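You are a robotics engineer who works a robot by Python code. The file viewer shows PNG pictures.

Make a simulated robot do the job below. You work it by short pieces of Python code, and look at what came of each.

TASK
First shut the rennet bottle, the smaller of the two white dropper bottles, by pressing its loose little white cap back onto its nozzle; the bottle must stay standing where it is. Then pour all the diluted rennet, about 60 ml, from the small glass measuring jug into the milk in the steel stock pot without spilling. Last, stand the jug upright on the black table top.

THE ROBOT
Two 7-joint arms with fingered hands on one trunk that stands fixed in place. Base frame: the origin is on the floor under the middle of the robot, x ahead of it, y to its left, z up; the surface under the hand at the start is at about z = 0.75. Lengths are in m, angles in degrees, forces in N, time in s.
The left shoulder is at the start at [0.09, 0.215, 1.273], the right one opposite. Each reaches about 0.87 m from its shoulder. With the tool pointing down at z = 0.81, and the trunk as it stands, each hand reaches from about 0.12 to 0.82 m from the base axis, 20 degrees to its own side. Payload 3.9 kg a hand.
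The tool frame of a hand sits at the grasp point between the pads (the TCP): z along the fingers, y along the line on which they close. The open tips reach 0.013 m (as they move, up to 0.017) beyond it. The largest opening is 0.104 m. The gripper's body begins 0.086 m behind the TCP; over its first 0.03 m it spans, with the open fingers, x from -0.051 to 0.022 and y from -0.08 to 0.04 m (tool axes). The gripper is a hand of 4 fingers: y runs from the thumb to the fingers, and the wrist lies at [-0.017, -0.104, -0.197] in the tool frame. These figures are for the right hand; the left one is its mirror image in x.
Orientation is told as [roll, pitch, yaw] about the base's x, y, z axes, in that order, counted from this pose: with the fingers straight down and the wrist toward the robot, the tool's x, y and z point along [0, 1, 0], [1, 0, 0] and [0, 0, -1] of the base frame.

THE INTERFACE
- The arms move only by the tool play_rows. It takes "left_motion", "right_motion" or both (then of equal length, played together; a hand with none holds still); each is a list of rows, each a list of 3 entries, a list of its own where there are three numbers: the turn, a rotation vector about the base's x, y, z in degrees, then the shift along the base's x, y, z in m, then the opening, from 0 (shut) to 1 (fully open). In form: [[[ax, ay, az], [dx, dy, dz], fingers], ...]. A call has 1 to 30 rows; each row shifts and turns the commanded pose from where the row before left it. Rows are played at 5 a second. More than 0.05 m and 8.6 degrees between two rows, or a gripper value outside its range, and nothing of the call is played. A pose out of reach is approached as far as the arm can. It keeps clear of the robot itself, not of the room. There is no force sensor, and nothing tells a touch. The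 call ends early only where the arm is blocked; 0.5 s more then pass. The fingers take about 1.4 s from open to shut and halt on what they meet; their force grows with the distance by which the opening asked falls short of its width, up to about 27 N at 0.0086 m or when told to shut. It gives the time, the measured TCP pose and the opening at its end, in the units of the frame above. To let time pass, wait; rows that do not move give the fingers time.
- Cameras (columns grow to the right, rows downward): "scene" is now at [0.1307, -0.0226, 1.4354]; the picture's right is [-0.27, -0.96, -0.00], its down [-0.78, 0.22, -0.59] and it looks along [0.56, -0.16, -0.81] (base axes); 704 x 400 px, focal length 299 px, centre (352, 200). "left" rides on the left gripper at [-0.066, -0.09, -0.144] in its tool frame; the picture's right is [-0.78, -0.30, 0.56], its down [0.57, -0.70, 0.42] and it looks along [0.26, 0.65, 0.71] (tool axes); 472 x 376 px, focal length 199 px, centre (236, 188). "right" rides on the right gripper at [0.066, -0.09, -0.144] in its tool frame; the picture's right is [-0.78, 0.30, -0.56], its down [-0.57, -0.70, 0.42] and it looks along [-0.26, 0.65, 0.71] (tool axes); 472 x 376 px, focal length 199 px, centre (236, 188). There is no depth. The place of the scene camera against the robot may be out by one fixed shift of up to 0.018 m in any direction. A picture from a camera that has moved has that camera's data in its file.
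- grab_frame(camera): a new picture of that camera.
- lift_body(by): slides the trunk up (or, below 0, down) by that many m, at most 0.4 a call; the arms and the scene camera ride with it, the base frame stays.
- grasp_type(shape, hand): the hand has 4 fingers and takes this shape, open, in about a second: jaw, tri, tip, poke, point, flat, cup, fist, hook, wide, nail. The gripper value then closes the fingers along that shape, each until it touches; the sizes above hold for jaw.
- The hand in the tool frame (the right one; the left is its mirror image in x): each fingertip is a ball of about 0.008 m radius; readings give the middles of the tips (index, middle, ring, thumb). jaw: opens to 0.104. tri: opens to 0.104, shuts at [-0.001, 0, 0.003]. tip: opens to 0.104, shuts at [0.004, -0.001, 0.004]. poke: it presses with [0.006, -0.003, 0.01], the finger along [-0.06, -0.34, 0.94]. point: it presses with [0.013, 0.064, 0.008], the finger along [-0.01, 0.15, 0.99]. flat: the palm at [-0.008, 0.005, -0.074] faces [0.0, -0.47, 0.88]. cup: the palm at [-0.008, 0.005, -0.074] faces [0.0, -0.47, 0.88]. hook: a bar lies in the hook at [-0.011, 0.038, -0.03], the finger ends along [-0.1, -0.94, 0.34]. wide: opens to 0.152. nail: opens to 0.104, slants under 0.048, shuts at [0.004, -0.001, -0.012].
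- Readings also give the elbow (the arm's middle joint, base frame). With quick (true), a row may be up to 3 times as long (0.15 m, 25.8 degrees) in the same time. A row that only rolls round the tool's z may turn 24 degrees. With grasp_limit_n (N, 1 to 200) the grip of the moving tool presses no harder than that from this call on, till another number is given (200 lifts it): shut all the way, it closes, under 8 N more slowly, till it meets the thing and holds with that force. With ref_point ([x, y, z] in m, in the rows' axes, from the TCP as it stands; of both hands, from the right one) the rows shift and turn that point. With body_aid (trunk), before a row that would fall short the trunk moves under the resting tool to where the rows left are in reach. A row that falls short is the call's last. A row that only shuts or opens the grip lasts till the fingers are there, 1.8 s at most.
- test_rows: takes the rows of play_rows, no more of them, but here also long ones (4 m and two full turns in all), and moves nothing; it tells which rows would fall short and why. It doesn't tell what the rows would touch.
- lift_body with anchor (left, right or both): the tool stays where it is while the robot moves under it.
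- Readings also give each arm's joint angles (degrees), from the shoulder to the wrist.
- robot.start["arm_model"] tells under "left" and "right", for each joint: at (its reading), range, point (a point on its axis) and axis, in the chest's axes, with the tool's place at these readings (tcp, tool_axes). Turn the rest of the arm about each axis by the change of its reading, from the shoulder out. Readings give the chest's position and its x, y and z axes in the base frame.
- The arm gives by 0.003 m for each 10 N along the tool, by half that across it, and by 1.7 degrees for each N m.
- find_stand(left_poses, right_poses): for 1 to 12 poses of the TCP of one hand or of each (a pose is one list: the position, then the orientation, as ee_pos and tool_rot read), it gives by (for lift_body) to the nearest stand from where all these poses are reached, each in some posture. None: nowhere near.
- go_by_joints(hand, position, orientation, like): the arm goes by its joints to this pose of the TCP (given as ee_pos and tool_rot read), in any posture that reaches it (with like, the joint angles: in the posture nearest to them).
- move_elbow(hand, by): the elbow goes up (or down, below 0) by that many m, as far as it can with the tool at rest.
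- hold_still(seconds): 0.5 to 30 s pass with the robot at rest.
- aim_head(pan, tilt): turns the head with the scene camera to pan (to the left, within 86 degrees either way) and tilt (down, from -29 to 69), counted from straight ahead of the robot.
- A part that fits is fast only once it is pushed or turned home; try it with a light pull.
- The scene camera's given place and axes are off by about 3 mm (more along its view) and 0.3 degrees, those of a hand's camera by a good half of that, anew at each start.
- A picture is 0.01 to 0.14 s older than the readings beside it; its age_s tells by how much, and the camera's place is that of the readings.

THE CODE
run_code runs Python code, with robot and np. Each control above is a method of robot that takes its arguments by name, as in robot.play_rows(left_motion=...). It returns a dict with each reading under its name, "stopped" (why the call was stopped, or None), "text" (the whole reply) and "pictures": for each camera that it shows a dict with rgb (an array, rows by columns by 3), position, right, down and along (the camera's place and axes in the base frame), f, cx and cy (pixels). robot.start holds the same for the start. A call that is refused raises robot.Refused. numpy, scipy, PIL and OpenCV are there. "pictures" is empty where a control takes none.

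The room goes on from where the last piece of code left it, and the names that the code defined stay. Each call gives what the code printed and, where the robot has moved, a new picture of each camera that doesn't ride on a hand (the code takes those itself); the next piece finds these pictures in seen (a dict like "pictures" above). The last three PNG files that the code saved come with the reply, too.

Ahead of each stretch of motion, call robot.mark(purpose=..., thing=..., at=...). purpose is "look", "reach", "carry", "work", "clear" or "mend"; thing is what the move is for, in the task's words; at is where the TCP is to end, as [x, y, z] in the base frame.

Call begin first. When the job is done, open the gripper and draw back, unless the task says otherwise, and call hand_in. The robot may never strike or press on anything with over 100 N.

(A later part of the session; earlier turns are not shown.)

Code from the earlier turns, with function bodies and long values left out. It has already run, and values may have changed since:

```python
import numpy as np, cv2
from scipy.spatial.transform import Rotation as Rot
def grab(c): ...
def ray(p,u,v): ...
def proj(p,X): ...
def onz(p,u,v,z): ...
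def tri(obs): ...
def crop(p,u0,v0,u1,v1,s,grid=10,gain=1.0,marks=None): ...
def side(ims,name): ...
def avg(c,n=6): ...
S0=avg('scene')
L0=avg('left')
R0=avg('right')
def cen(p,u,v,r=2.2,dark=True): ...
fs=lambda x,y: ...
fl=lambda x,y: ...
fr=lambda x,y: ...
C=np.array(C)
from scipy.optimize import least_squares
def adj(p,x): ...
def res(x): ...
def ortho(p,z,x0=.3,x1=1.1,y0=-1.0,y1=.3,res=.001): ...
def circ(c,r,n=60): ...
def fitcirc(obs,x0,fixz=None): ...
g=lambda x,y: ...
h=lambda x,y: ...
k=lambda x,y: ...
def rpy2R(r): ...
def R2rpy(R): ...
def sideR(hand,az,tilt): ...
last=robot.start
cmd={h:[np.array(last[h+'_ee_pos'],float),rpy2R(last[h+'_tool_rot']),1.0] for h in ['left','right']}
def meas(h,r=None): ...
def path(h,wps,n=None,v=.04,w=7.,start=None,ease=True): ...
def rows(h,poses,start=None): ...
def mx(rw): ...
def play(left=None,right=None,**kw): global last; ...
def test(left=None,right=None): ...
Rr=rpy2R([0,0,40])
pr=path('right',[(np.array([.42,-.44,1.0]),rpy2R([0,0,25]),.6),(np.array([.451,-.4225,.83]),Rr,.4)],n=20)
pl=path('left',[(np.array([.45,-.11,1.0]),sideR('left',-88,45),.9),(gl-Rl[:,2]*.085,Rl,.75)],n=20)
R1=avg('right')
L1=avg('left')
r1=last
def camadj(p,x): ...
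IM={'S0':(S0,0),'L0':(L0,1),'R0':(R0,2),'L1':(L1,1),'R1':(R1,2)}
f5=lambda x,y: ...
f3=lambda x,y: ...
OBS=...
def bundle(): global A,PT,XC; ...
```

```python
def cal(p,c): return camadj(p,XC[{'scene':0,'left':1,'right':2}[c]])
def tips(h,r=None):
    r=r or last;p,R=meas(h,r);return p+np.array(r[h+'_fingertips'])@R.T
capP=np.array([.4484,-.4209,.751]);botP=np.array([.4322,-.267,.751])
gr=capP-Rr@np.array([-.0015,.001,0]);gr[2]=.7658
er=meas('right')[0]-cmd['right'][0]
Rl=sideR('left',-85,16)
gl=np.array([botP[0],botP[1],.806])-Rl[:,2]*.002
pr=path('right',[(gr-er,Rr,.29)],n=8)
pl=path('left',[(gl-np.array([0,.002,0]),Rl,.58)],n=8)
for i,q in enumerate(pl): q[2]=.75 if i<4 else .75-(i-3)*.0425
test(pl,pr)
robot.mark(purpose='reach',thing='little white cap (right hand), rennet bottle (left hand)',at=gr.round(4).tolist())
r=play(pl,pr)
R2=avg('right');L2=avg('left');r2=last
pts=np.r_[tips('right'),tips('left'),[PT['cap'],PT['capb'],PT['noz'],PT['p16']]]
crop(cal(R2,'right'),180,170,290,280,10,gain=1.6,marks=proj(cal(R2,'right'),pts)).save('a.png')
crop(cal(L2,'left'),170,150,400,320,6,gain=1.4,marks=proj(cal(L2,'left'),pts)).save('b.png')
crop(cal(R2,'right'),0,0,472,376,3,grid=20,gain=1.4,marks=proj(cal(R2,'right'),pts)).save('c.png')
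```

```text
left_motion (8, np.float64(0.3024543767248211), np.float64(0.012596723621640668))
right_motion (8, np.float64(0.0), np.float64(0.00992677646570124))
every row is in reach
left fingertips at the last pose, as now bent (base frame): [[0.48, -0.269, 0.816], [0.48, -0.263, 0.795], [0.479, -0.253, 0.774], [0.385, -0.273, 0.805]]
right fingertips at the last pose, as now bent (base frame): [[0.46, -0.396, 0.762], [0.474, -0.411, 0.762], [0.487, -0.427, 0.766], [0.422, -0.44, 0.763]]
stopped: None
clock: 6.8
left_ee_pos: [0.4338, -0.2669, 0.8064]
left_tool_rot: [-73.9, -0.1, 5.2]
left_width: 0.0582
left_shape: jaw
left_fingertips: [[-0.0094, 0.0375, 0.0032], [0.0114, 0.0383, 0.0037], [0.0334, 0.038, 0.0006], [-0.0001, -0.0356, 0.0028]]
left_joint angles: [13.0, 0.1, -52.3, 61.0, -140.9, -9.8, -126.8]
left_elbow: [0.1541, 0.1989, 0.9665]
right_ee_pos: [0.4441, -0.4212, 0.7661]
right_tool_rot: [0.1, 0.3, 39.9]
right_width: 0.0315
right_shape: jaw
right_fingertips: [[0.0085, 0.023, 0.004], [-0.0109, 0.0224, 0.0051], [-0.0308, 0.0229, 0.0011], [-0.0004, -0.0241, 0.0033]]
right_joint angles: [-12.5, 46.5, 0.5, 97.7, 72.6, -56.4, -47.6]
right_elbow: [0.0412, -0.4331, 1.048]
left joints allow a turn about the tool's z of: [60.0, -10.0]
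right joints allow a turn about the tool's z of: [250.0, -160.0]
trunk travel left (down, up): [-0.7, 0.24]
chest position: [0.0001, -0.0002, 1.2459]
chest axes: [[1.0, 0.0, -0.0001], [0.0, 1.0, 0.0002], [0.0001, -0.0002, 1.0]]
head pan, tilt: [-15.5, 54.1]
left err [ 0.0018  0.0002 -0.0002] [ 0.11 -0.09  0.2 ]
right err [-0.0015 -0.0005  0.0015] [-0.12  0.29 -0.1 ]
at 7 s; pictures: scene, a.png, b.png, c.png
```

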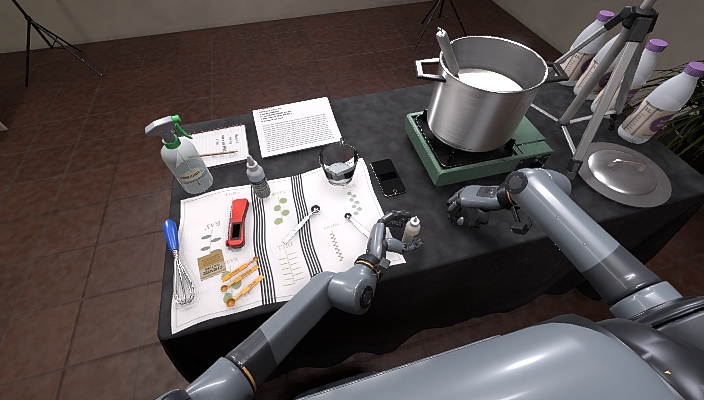

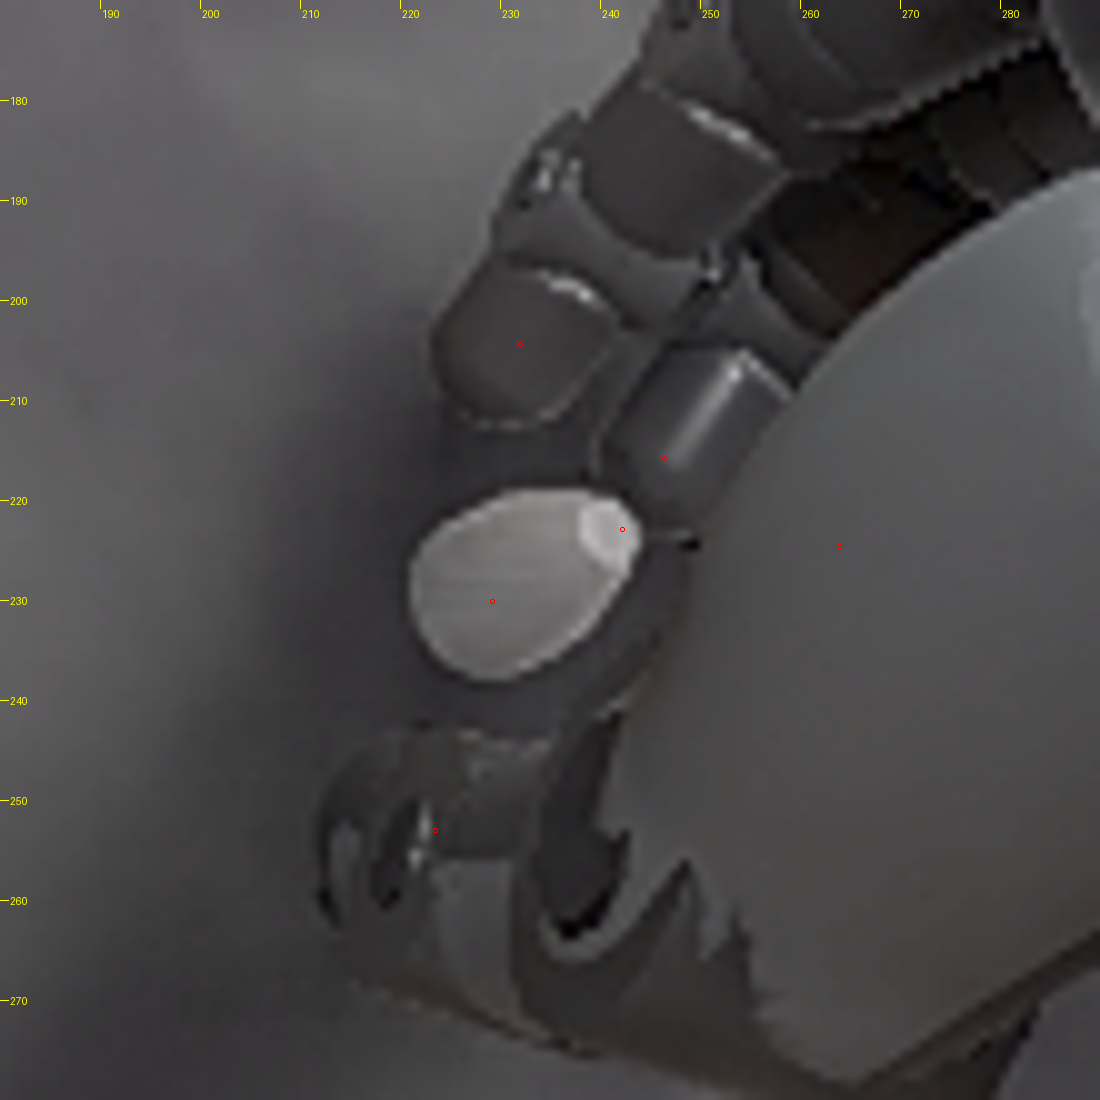

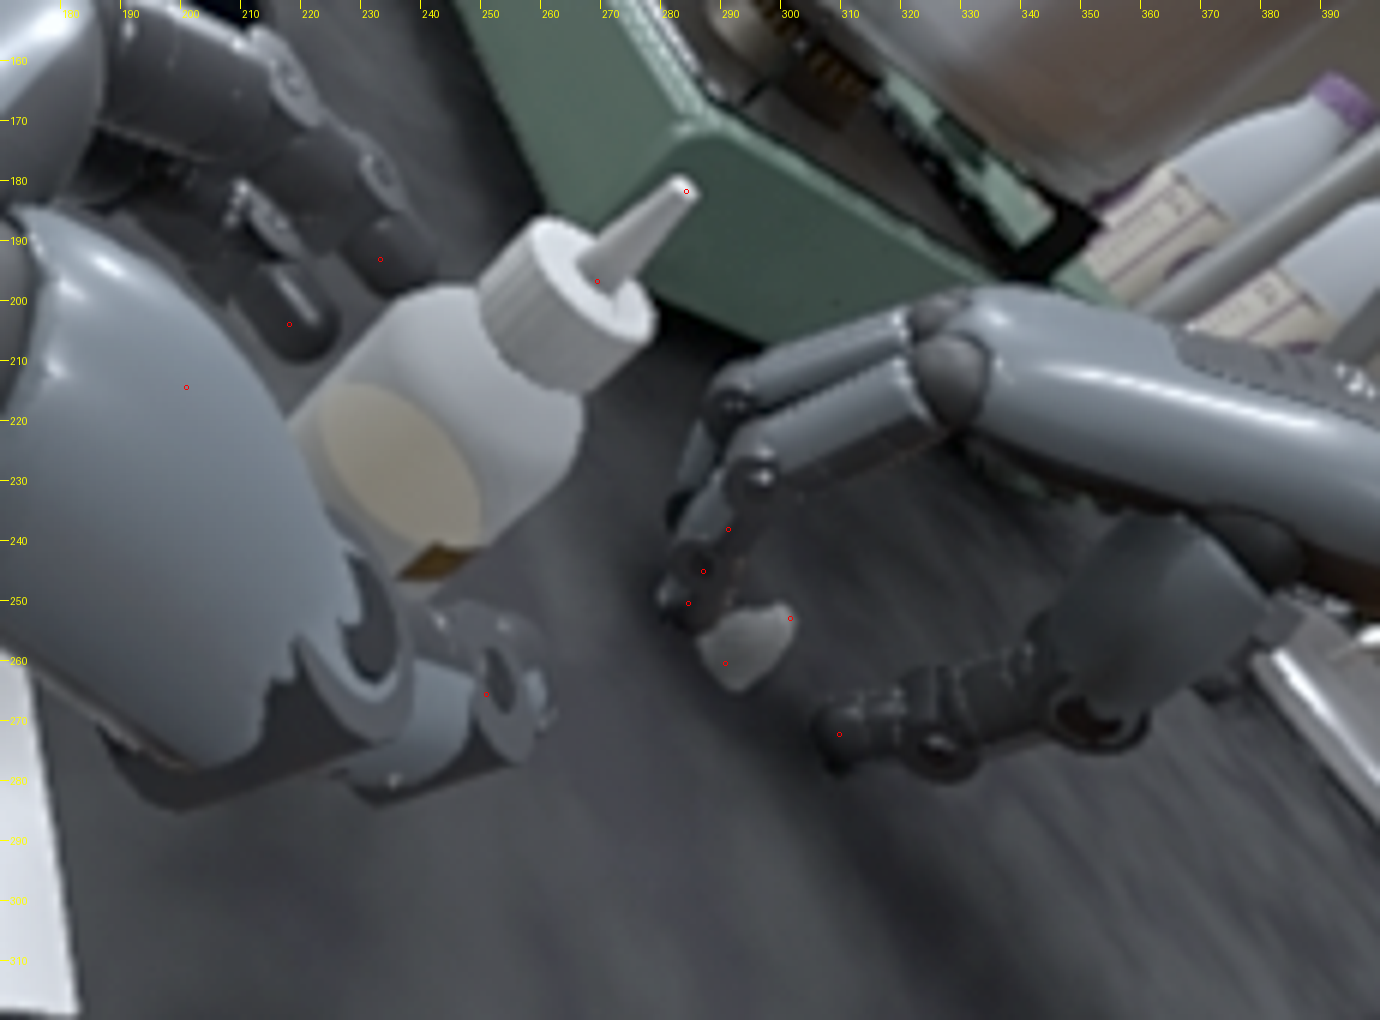

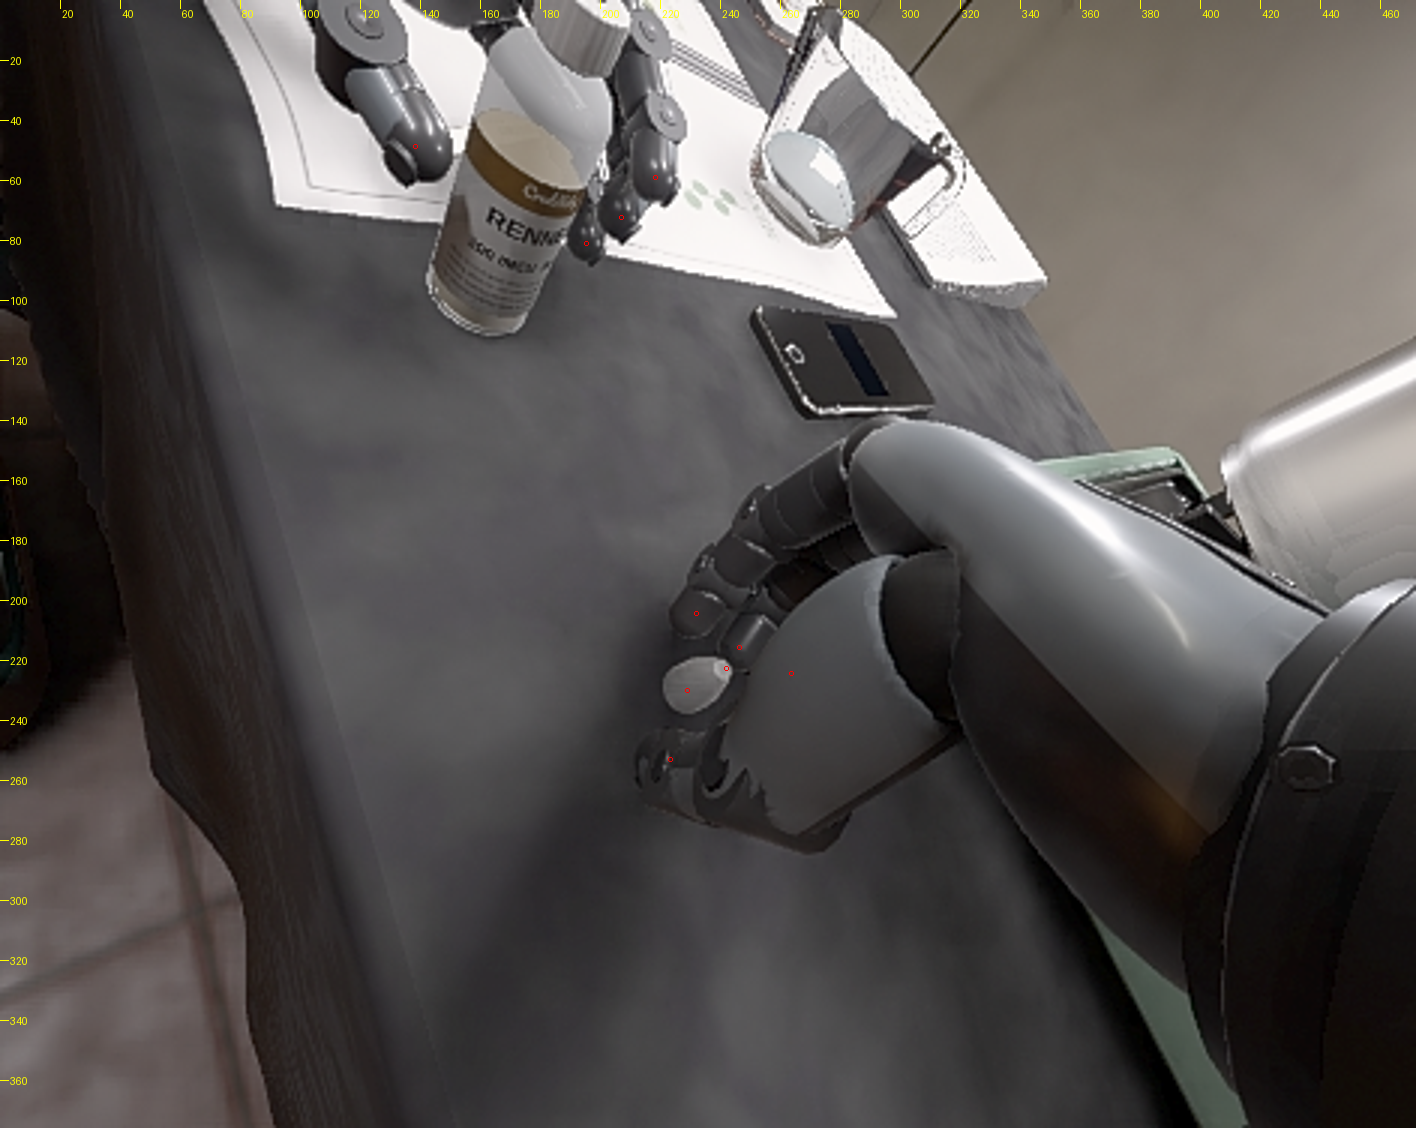

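```python
IM['R2']=(R2,2);IM['L2']=(L2,1)
f6=lambda x,y:(170+x/6,150+y/6)
OBS+=[('cap','R2',241.0,223.2,.3),('capb','R2',229.0,229.3,.5),('cap','L2',*f6(789,613),.5),('noz','L2',*f6(685,187),.3),('p16','L2',*f6(596,276),.5),('p10','R2',*f3(276,205),.6),('p11','R2',*f3(897,317),.6),('p15','R2',*f3(795,354),.5),('p12','R2',*f3(1047,279),.6)]
bundle()
for h,n in [('right','cap'),('right','capb'),('left','noz'),('left','p16')]:
    p,R=meas(h);print(h,n,(PT[n]-p)@R)
    k='R2' if h=='right' else 'L2'
for nm,h in [('R2','right'),('L2','left')]:
    p,R=meas(h);print(nm,(IM[nm][0]['position']-p)@R,(A[nm]['position']-p)@R)
for nm,h,r_ in [('R1','right',r1),('L1','left',r1),('R0','right',robot.start),('L0','left',robot.start)]:
    p,R=meas(h,r_);print(nm,(IM[nm][0]['position']-p)@R,(A[nm]['position']-p)@R)
print(tips('right'));print(tips('left'))
```

```text
[[10.31  5.7  -6.47  0.04 -0.02  0.04]
 [ 2.21  0.26 -1.02 -0.24  0.1   0.14]
 [-0.27 -1.27  0.87  0.03  0.06  0.13]]
cap [ 0.4483 -0.4208  0.7734] [0.0013 0.001  0.0015]
capb [ 0.4486 -0.4208  0.7519] [0.0015 0.0011 0.0018]
noz [ 0.4319 -0.2664  0.8684] [0.0013 0.0012 0.0012]
p0 [ 0.6214 -0.1609  0.7529] [0.0017 0.0015 0.0015]
p10 [ 0.378  -0.2394  0.7533] [0.0013 0.0013 0.0014]
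p16 [ 0.4318 -0.2667  0.8512] [0.0013 0.0011 0.0012]
res ('p12', 'L0') [-0.02  0.66]
res ('p12', 'R0') [-0.72 -0.11]
res ('p14', 'S0') [0.7  0.08]
res ('p1', 'R1') [-0.97  0.87]
res ('noz', 'S0') [-0.3   0.81]
res ('p12', 'R2') [0.89 0.56]
right cap [-0.0024  0.0034 -0.0073]
right capb [-0.0026  0.0038  0.0142]
left noz [-0.0594 -0.0017 -0.0178]
left p16 [-0.043  -0.0019 -0.0128]
R2 [ 0.0651 -0.0914 -0.1433] [ 0.0656 -0.09   -0.1432]
L2 [-0.0661 -0.0893 -0.1444] [-0.0679 -0.0909 -0.1437]
R1 [ 0.0639 -0.092  -0.1436] [ 0.0648 -0.0907 -0.1432]
L1 [-0.0674 -0.0901 -0.1426] [-0.0693 -0.0914 -0.142 ]
R0 [ 0.0633 -0.0913 -0.1443] [ 0.064  -0.0899 -0.1441]
L0 [-0.0666 -0.0874 -0.1442] [-0.0684 -0.089  -0.1435]
[[ 0.4563 -0.3999  0.762 ]
 [ 0.4682 -0.4152  0.7609]
 [ 0.4814 -0.4301  0.7648]
 [ 0.4259 -0.437   0.7629]]
[[ 0.4716 -0.2692  0.8146]
 [ 0.472  -0.2638  0.7945]
 [ 0.4709 -0.2548  0.7742]
 [ 0.3986 -0.2728  0.8057]]
at 7 s; pictures: none, as the robot has not moved
```

```python
pR=cmd['right'][0]+np.array([.0022,.001,-.0006]);pL=cmd['left'][0]+np.array([-.002,0,0])
pr=[[pR,Rr,.24],[pR,Rr,.19],[pR,Rr,0.]];pl=[[pL,Rl,.52],[pL,Rl,.46],[pL,Rl,0.]]
r=play(pl,pr,grasp_limit_n=7)
R3=avg('right');L3=avg('left');r3=last
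pts=np.r_[tips('right'),tips('left'),[PT['cap'],PT['capb'],PT['noz'],PT['p16']]]
crop(cal(R3,'right'),195,185,275,270,12,gain=1.8,marks=proj(cal(R3,'right'),pts)).save('a.png')
crop(cal(L3,'left'),190,160,350,300,8,gain=1.6,marks=proj(cal(L3,'left'),pts)).save('b.png')
crop(cal(R3,'right'),90,0,260,130,6,grid=20,gain=1.4,marks=proj(cal(R3,'right'),pts)).save('c.png')
```

```text
stopped: None
clock: 9.5
left_ee_pos: [0.4316, -0.2653, 0.8063]
left_tool_rot: [-73.8, -0.1, 5.1]
left_width: 0.028
left_shape: jaw
left_fingertips: [[-0.0087, 0.0211, 0.004], [0.011, 0.0226, 0.0045], [0.0309, 0.0208, 0.0001], [0.0003, -0.0228, 0.0029]]
left_joint angles: [12.5, 0.1, -52.3, 61.4, -141.0, -9.7, -127.2]
left_elbow: [0.1509, 0.1954, 0.9664]
right_ee_pos: [0.4463, -0.4201, 0.7658]
right_tool_rot: [0.1, 0.3, 39.9]
right_width: 0.0082
right_shape: jaw
right_fingertips: [[0.008, 0.0111, 0.003], [-0.0111, 0.0101, 0.0039], [-0.0307, 0.006, 0.0001], [0.0002, -0.0119, 0.002]]
right_joint angles: [-12.1, 46.4, 0.3, 97.5, 72.4, -56.4, -47.5]
right_elbow: [0.0406, -0.4317, 1.0457]
left joints allow a turn about the tool's z of: [60.0, -10.0]
right joints allow a turn about the tool's z of: [250.0, -160.0]
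trunk travel left (down, up): [-0.7, 0.24]
chest position: [0.0001, -0.0001, 1.2458]
chest axes: [[1.0, -0.0001, -0.0001], [0.0001, 1.0, 0.0002], [0.0001, -0.0002, 1.0]]
head pan, tilt: [-15.5, 54.1]
left err [ 0.0016  0.0018 -0.0003] [ 0.21 -0.08  0.1 ]
right err [-0.0015 -0.0004  0.0018] [-0.12  0.29 -0.1 ]
at 10 s; pictures: scene, a.png, b.png, c.png
```

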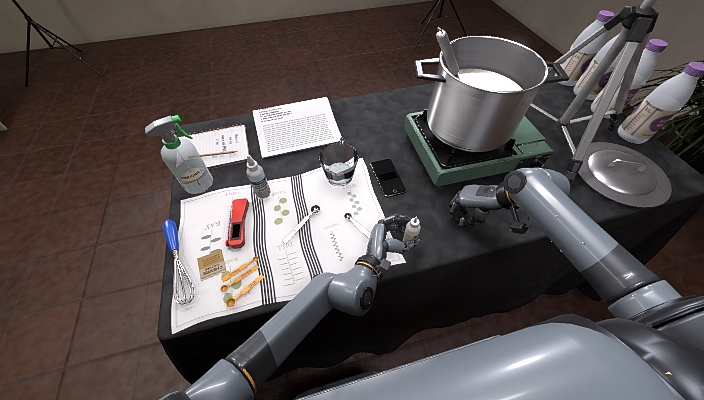

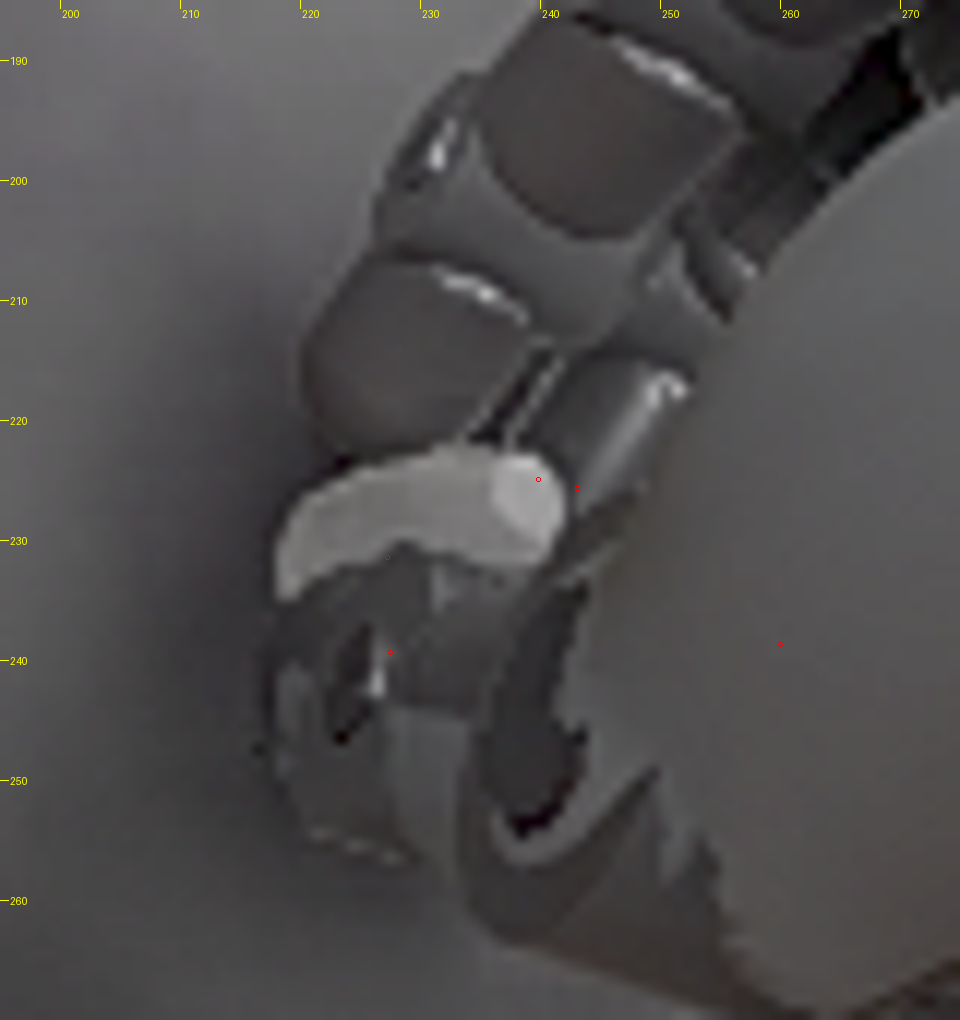

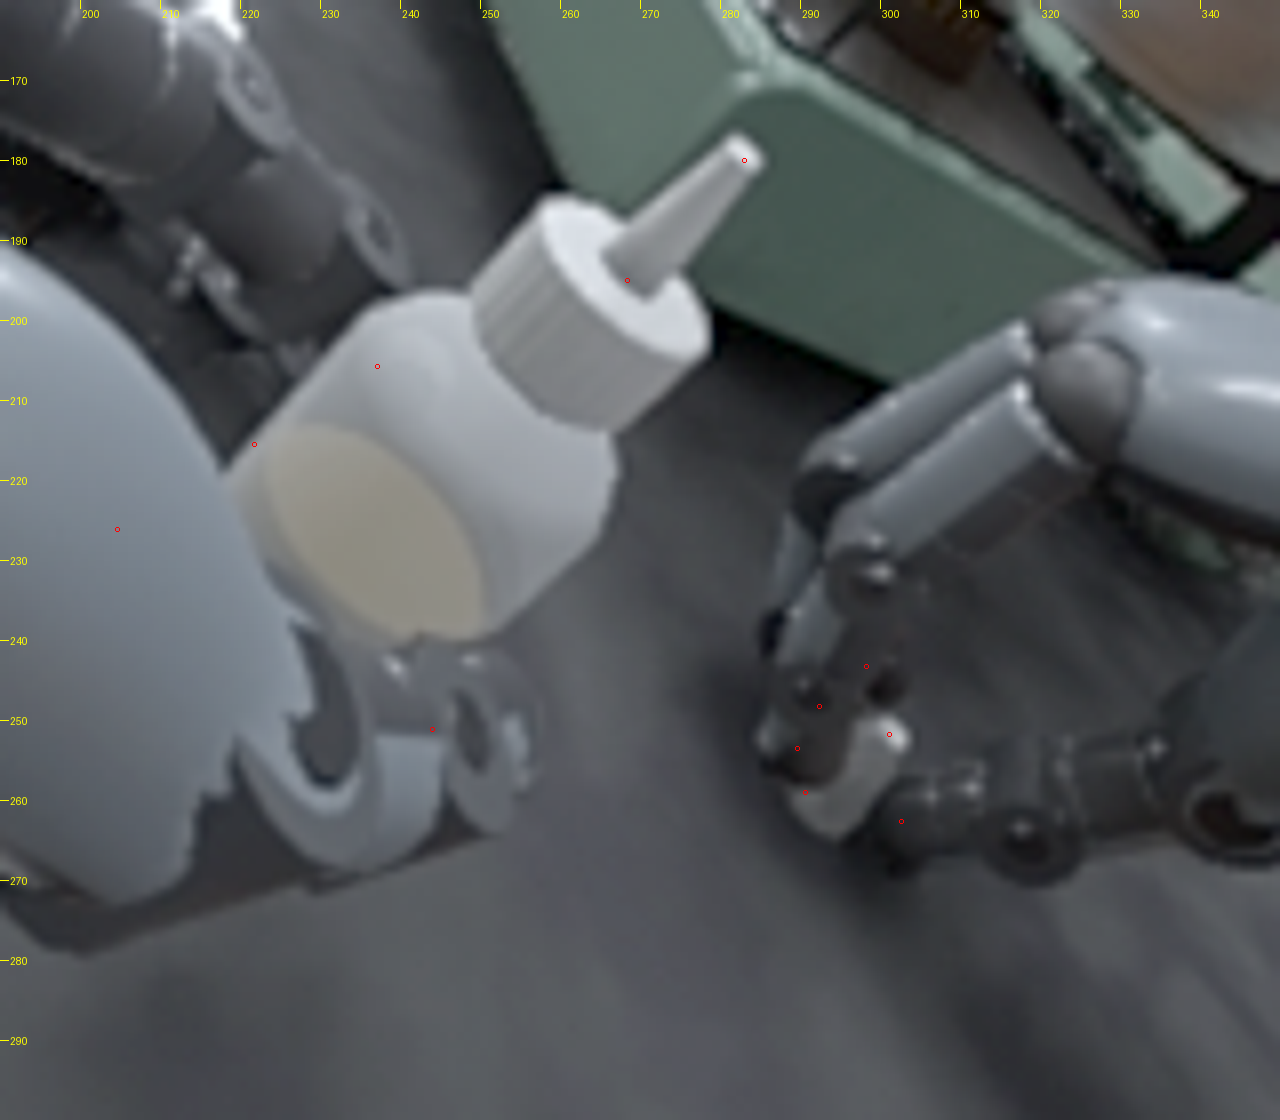

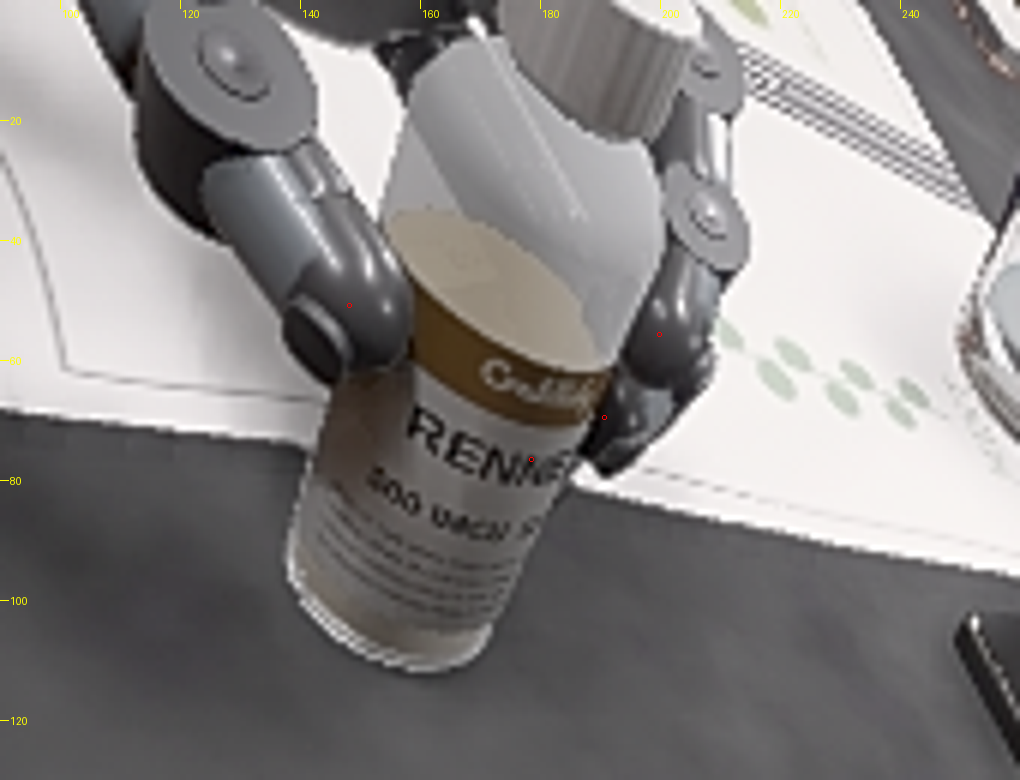

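```python
nozP=np.array([.4319,-.2664,.8684])
hov=np.array([nozP[0],nozP[1],.8885])-Rr@np.array([-.0015,.0005,0])
c0=cmd['right'][0]
pr=path('right',[(c0+np.array([-.001,.008,.06]),Rr,0),(np.array([.438,-.345,.897]),Rr,0),(np.array([hov[0],hov[1]-.012,.897]),Rr,0),(hov-np.array([0,0,.001]),Rr,0)],n=14)
test(right=pr)
robot.mark(purpose='carry',thing='little white cap',at=hov.round(4).tolist())
r=play(right=pr,grasp_limit_n=12)
R4=avg('right');L4=avg('left');S4=avg('scene');r4=last
pts=np.r_[tips('right'),[PT['noz'],PT['p16']]]
crop(cal(R4,'right'),185,195,265,275,12,gain=1.3,marks=proj(cal(R4,'right'),pts)).save('a.png')
crop(cal(L4,'left'),245,125,345,220,11,gain=1.4,marks=proj(cal(L4,'left'),pts)).save('b.png')
crop(cal(S4,'scene'),385,185,450,255,12,gain=1.4,marks=proj(cal(S4,'scene'),pts)).save('c.png')
```

```text
right_motion (14, np.float64(0.0), np.float64(0.02451458125279728))
every row is in reach
right fingertips at the last pose, as now bent (base frame): [[0.433, -0.253, 0.886], [0.444, -0.268, 0.885], [0.453, -0.286, 0.888], [0.421, -0.274, 0.887]]
stopped: None
clock: 12.7
left_ee_pos: [0.4317, -0.2652, 0.8063]
left_tool_rot: [-73.8, -0.1, 5.0]
left_width: 0.028
left_shape: jaw
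left_fingertips: [[-0.0087, 0.0211, 0.004], [0.011, 0.0226, 0.0045], [0.0309, 0.0208, 0.0001], [0.0003, -0.0228, 0.0029]]
left_joint angles: [12.5, 0.0, -52.2, 61.4, -141.0, -9.6, -127.2]
left_elbow: [0.1504, 0.196, 0.9661]
right_ee_pos: [0.4305, -0.2666, 0.887]
right_tool_rot: [0.3, 0.0, 40.0]
right_width: 0.0052
right_shape: jaw
right_fingertips: [[0.0078, 0.0104, 0.0038], [-0.0111, 0.0101, 0.0039], [-0.0307, 0.006, 0.0001], [-0.0002, -0.0106, 0.0032]]
right_joint angles: [-16.5, 48.9, -5.1, 131.5, 53.6, -63.2, -12.5]
right_elbow: [0.0253, -0.4403, 1.057]
right joints allow a turn about the tool's z of: [130.0, -200.0]
trunk travel left (down, up): [-0.7, 0.24]
chest position: [0.0001, -0.0001, 1.2459]
chest axes: [[1.0, 0.0, -0.0001], [0.0, 1.0, 0.0002], [0.0001, -0.0002, 1.0]]
head pan, tilt: [-15.5, 54.1]
left err [ 0.0017  0.0019 -0.0003] [ 0.21 -0.08  0.  ]
right err [-0.0001 -0.001  -0.0005] [ 0.23  0.19 -0.  ]
at 13 s; pictures: scene, a.png, b.png, c.png
```

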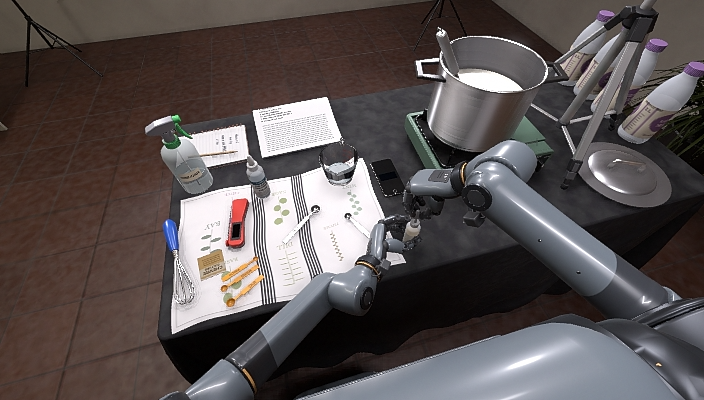

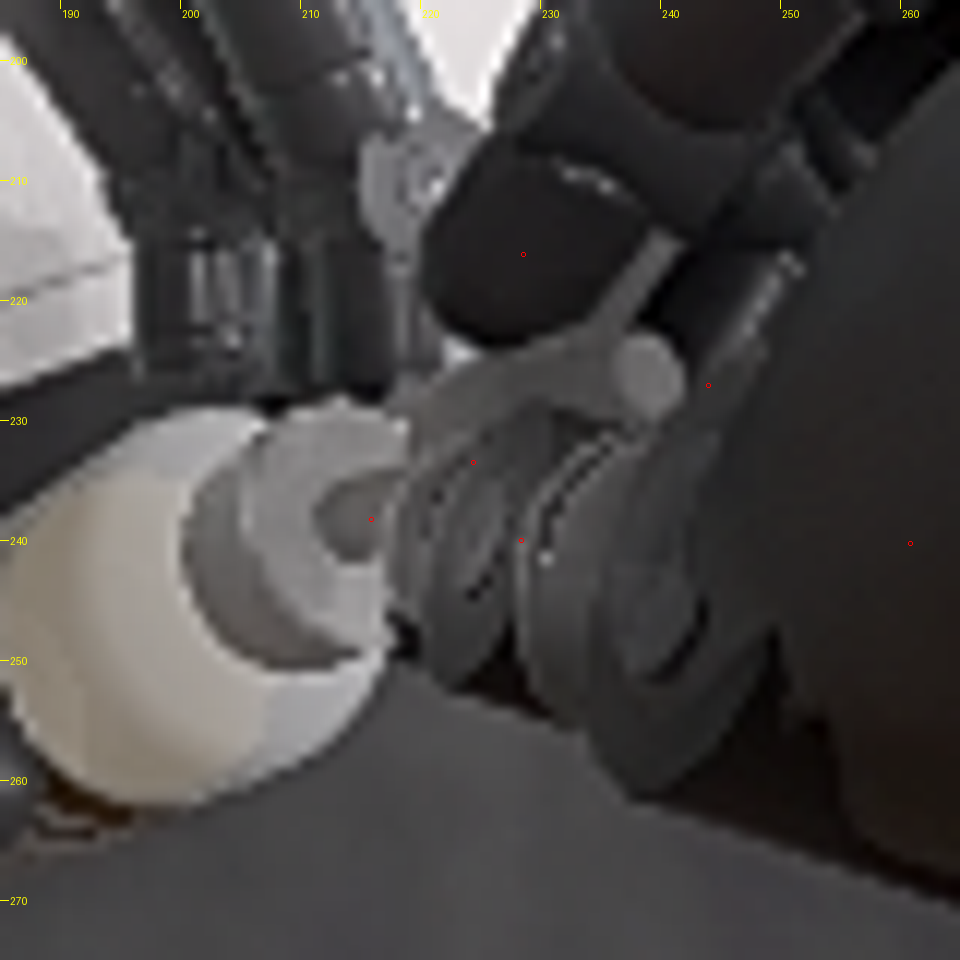

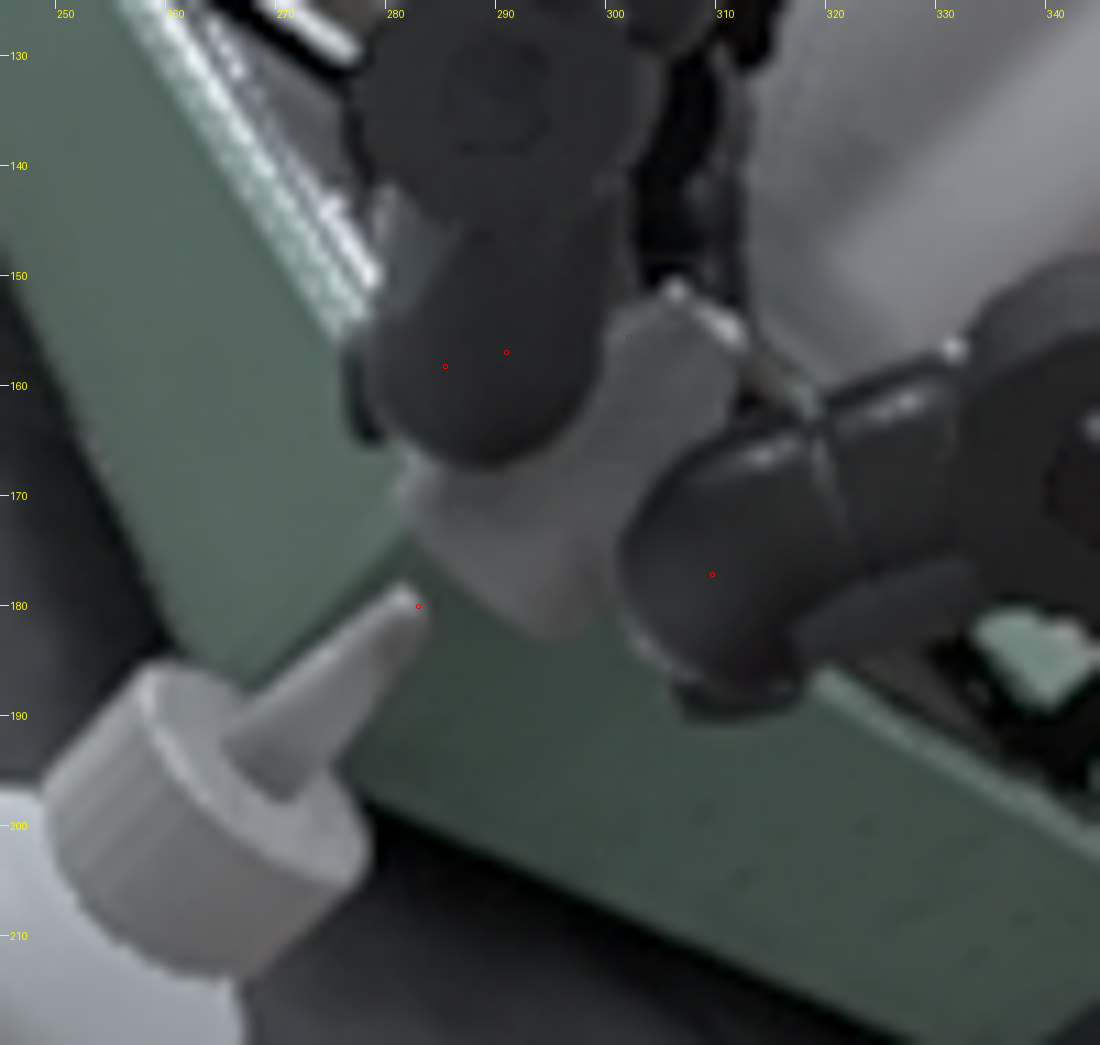

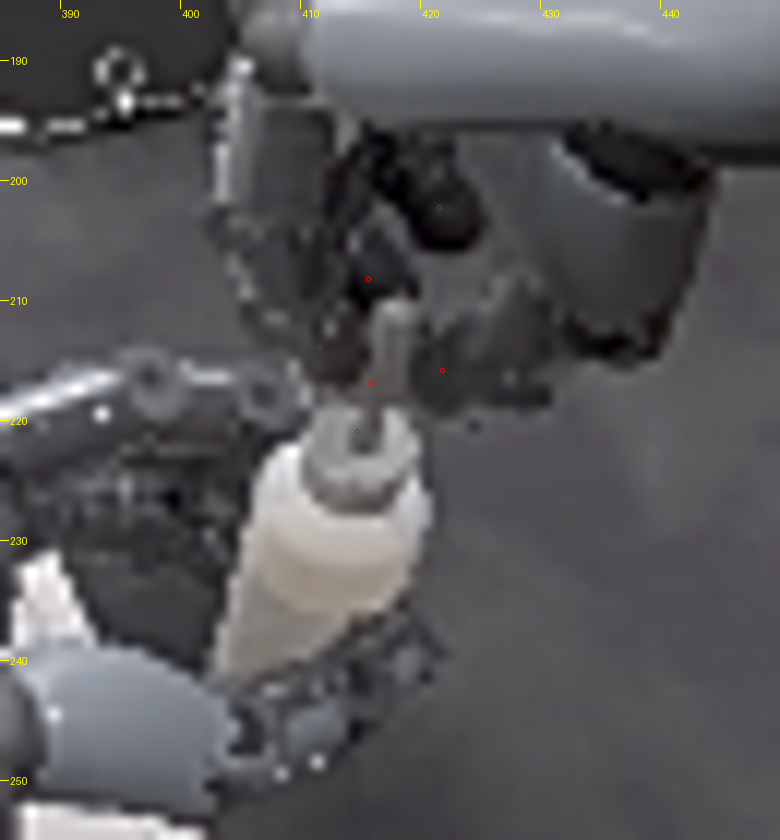

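```python
cR,cL,cS=cal(R4,'right'),cal(L4,'left'),cal(S4,'scene')
ct=tri([(cL,308.8,153.4),(cR,238.8,226.2)]);print('cap top',ct)
cb=tri([(cL,268.7,194.0),(cR,214.6,238.6)]);print('collar',cb)
print(tri([(cL,308.8,153.4),(cS,418,210.8)]),tri([(cL,268.7,194.0),(cS,415.2,221.7)]))
# points on the vertical plane through the axis facing the left camera
def onplane(p,u,v,X):
    o,d=ray(p,u,v);n=np.array(X)-o;n[2]=0;n/=np.linalg.norm(n);return o+d*((np.array(X)-o)@n)/(d@n)
n_=cb[0]-cL['position'];n_[2]=0;n_/=np.linalg.norm(n_);lat=np.array([n_[1],-n_[0],0]);print(n_,lat)
for nm,uv in [('collar',(268.7,194)),('noztip',(282,179.7)),('capbase',(288.7,176.3)),('cbL',(281,170.3)),('cbR',(296.5,182.8)),('captop',(308.8,153.4))]:
    X=onplane(cL,*uv,cb[0]);print(nm,((X-cb[0])@lat*1000).round(2),X[2].round(4))
def capmodel(top,ax=np.array([0,0,1.])):
    out=[]
    a=np.linspace(0,2*np.pi,40);e1=np.cross(ax,[1,0,0]);e1/=np.linalg.norm(e1);e2=np.cross(ax,e1)
    for d,r in [(0,.003),(.011,.0066),(.0215,.0078)]:
        out.append(top-ax*d+r*(np.outer(np.cos(a),e1)+np.outer(np.sin(a),e2)))
    return np.vstack(out)
b=cb[0]
pts=np.r_[capmodel(ct[0]),circ(b,.0108,40),circ(b,.0038,20),circ(b+[0,0,.0172],.002,12),circ(b-[0,0,.013],.0108,40)]
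crop(cR,185,195,265,275,12,gain=1.6,marks=proj(cR,pts)).save('a.png')
crop(cL,245,125,345,220,11,gain=1.6,marks=proj(cL,pts)).save('b.png')
pts=np.r_[circ([b[0],b[1],.7515],.017,40),circ([b[0],b[1],.80],.017,40),circ([b[0],b[1],.822],.017,40),circ(b,.0108,40)]
side([crop(cR,155,215,235,290,9,gain=1.3,marks=proj(cR,pts)),crop(cL,195,170,295,270,7,gain=1.3,marks=proj(cL,pts))],'c.png')
```

```text
cap top (array([ 0.4315, -0.2661,  0.8946]), [array([0.244 , 1.2434]), array([ 0.5758, -0.8496])])
collar (array([ 0.4307, -0.266 ,  0.852 ]), [array([0.2912, 1.1761]), array([ 0.6293, -0.7419])])
(array([ 0.4311, -0.2654,  0.8951]), [array([0.4916, 0.598 ]), array([-0.217 , -0.1265])]) (array([ 0.4298, -0.2655,  0.8527]), [array([0.842 , 1.1609]), array([-0.4173, -0.277 ])])
[ 0.6754 -0.7374  0.    ] [-0.7374 -0.6754  0.    ]
collar -0.82 0.8526
noztip -1.44 0.8684
capbase 0.26 0.8738
cbL -6.94 0.8731
cbR 7.64 0.8743
captop -1.31 0.8952
at 13 s; pictures: a.png, b.png, c.png
```

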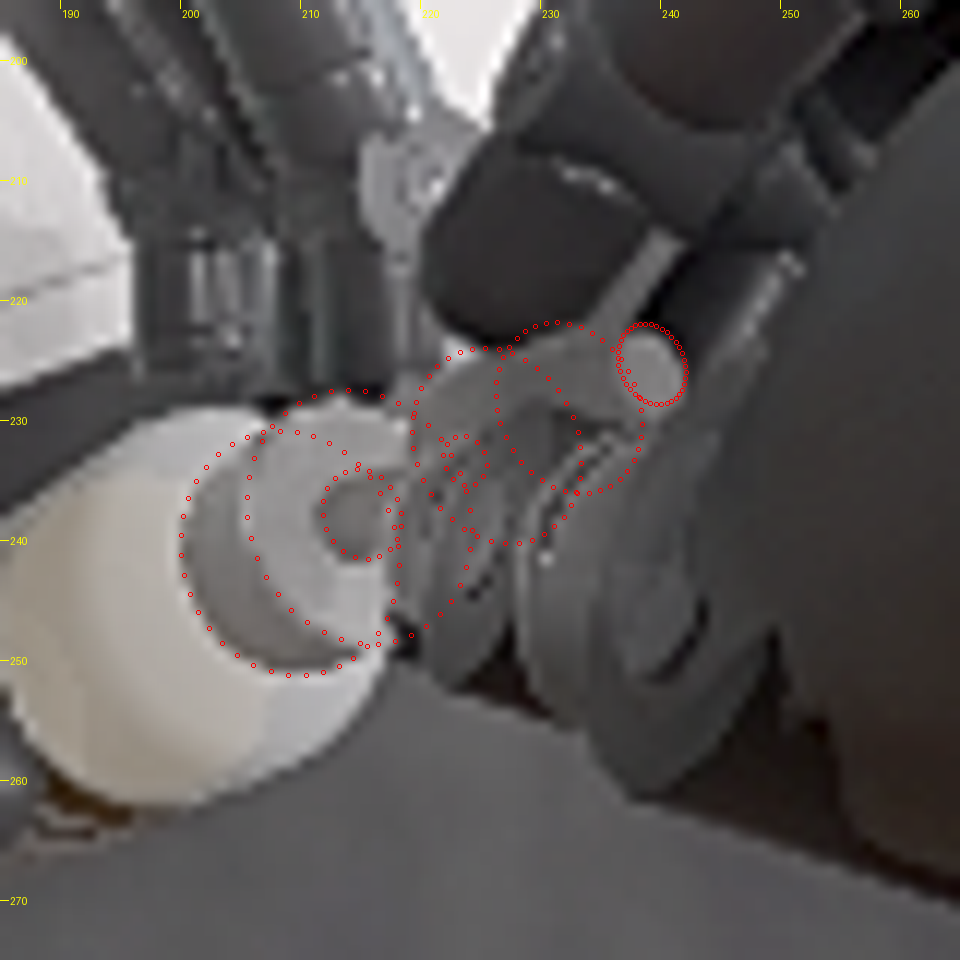

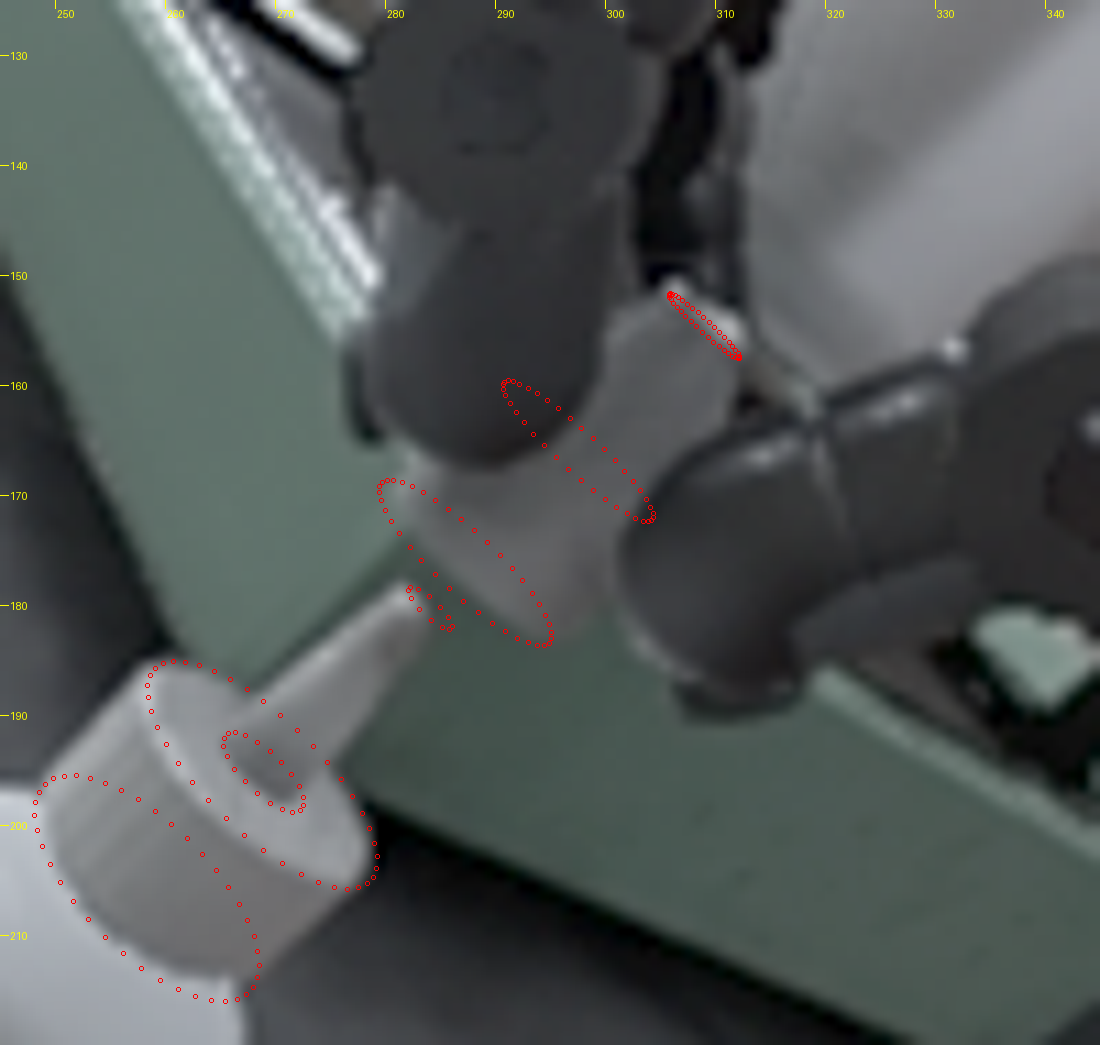

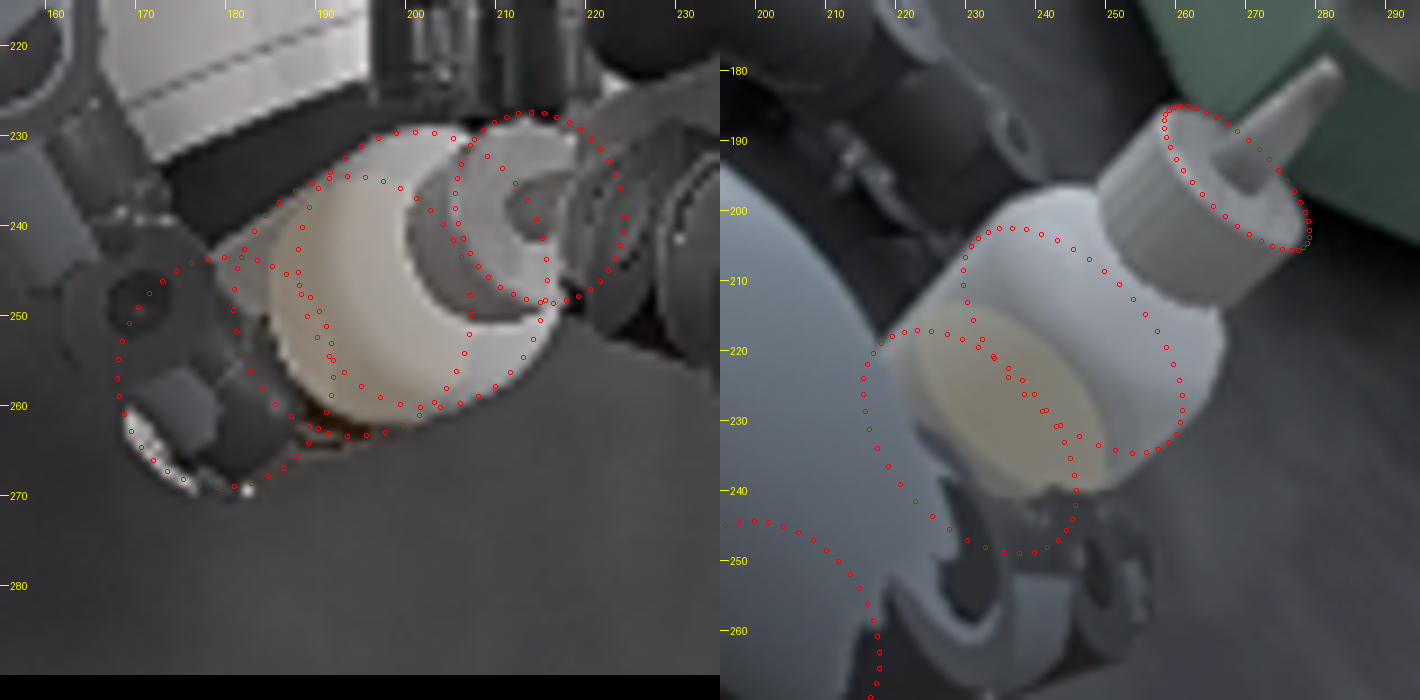

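```python
dR=Rot.from_rotvec(np.radians(3.5)*n_).as_matrix()
piv=cmd['right'][0]+(ct[0]-meas('right')[0])
Rp=dR@Rr
p1=piv+dR@(cmd['right'][0]-piv)-n_*.0005
pr=[[ (cmd['right'][0]+p1)/2-[0,0,.001],Rot.from_rotvec(np.radians(1.75)*n_).as_matrix()@Rr,0],[p1-[0,0,.003],Rp,0],[p1-[0,0,.007],Rp,0],[p1-[0,0,.011],Rp,0],[p1-[0,0,.014],Rp,0]]
robot.mark(purpose='work',thing='little white cap onto the nozzle',at=(p1-[0,0,.023]).round(4).tolist())
r=play(right=pr)
def look(tag=None):
    R=avg('right',4);L=avg('left',4)
    cR,cL=cal(R,'right'),cal(L,'left')
    crop(cR,185,195,265,275,12,gain=1.6).save('a.png')
    crop(cL,235,135,335,230,11,gain=1.6).save('b.png')
    return cR,cL
cR5,cL5=look()
```

```text
stopped: None
clock: 14.1
left_ee_pos: [0.4316, -0.2652, 0.8063]
left_tool_rot: [-73.8, -0.1, 5.0]
left_width: 0.028
left_shape: jaw
left_fingertips: [[-0.0087, 0.0211, 0.004], [0.011, 0.0226, 0.0045], [0.0309, 0.0208, 0.0001], [0.0003, -0.0228, 0.0029]]
left_joint angles: [12.5, 0.1, -52.2, 61.4, -141.0, -9.6, -127.2]
left_elbow: [0.149, 0.1975, 0.9678]
right_ee_pos: [0.4296, -0.2658, 0.8746]
right_tool_rot: [-0.2, -3.4, 40.3]
right_width: 0.0052
right_shape: jaw
right_fingertips: [[0.0078, 0.0104, 0.0038], [-0.0111, 0.0101, 0.0039], [-0.0307, 0.006, 0.0001], [-0.0002, -0.0106, 0.0032]]
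right_joint angles: [-19.1, 47.2, -5.0, 130.4, 53.6, -58.2, -16.3]
right_elbow: [0.0083, -0.4333, 1.0533]
right joints allow a turn about the tool's z of: [120.0, -200.0]
trunk travel left (down, up): [-0.7, 0.24]
chest position: [-0.0, -0.0001, 1.2459]
chest axes: [[1.0, 0.0, 0.0], [0.0, 1.0, 0.0002], [0.0, -0.0002, 1.0]]
head pan, tilt: [-15.5, 54.1]
left err [ 0.0016  0.0019 -0.0003] [ 0.21 -0.08  0.  ]
right err [-0.001  -0.0009  0.0012] [-0.33 -0.15  0.28]
at 14 s; pictures: scene, a.png, b.png
```

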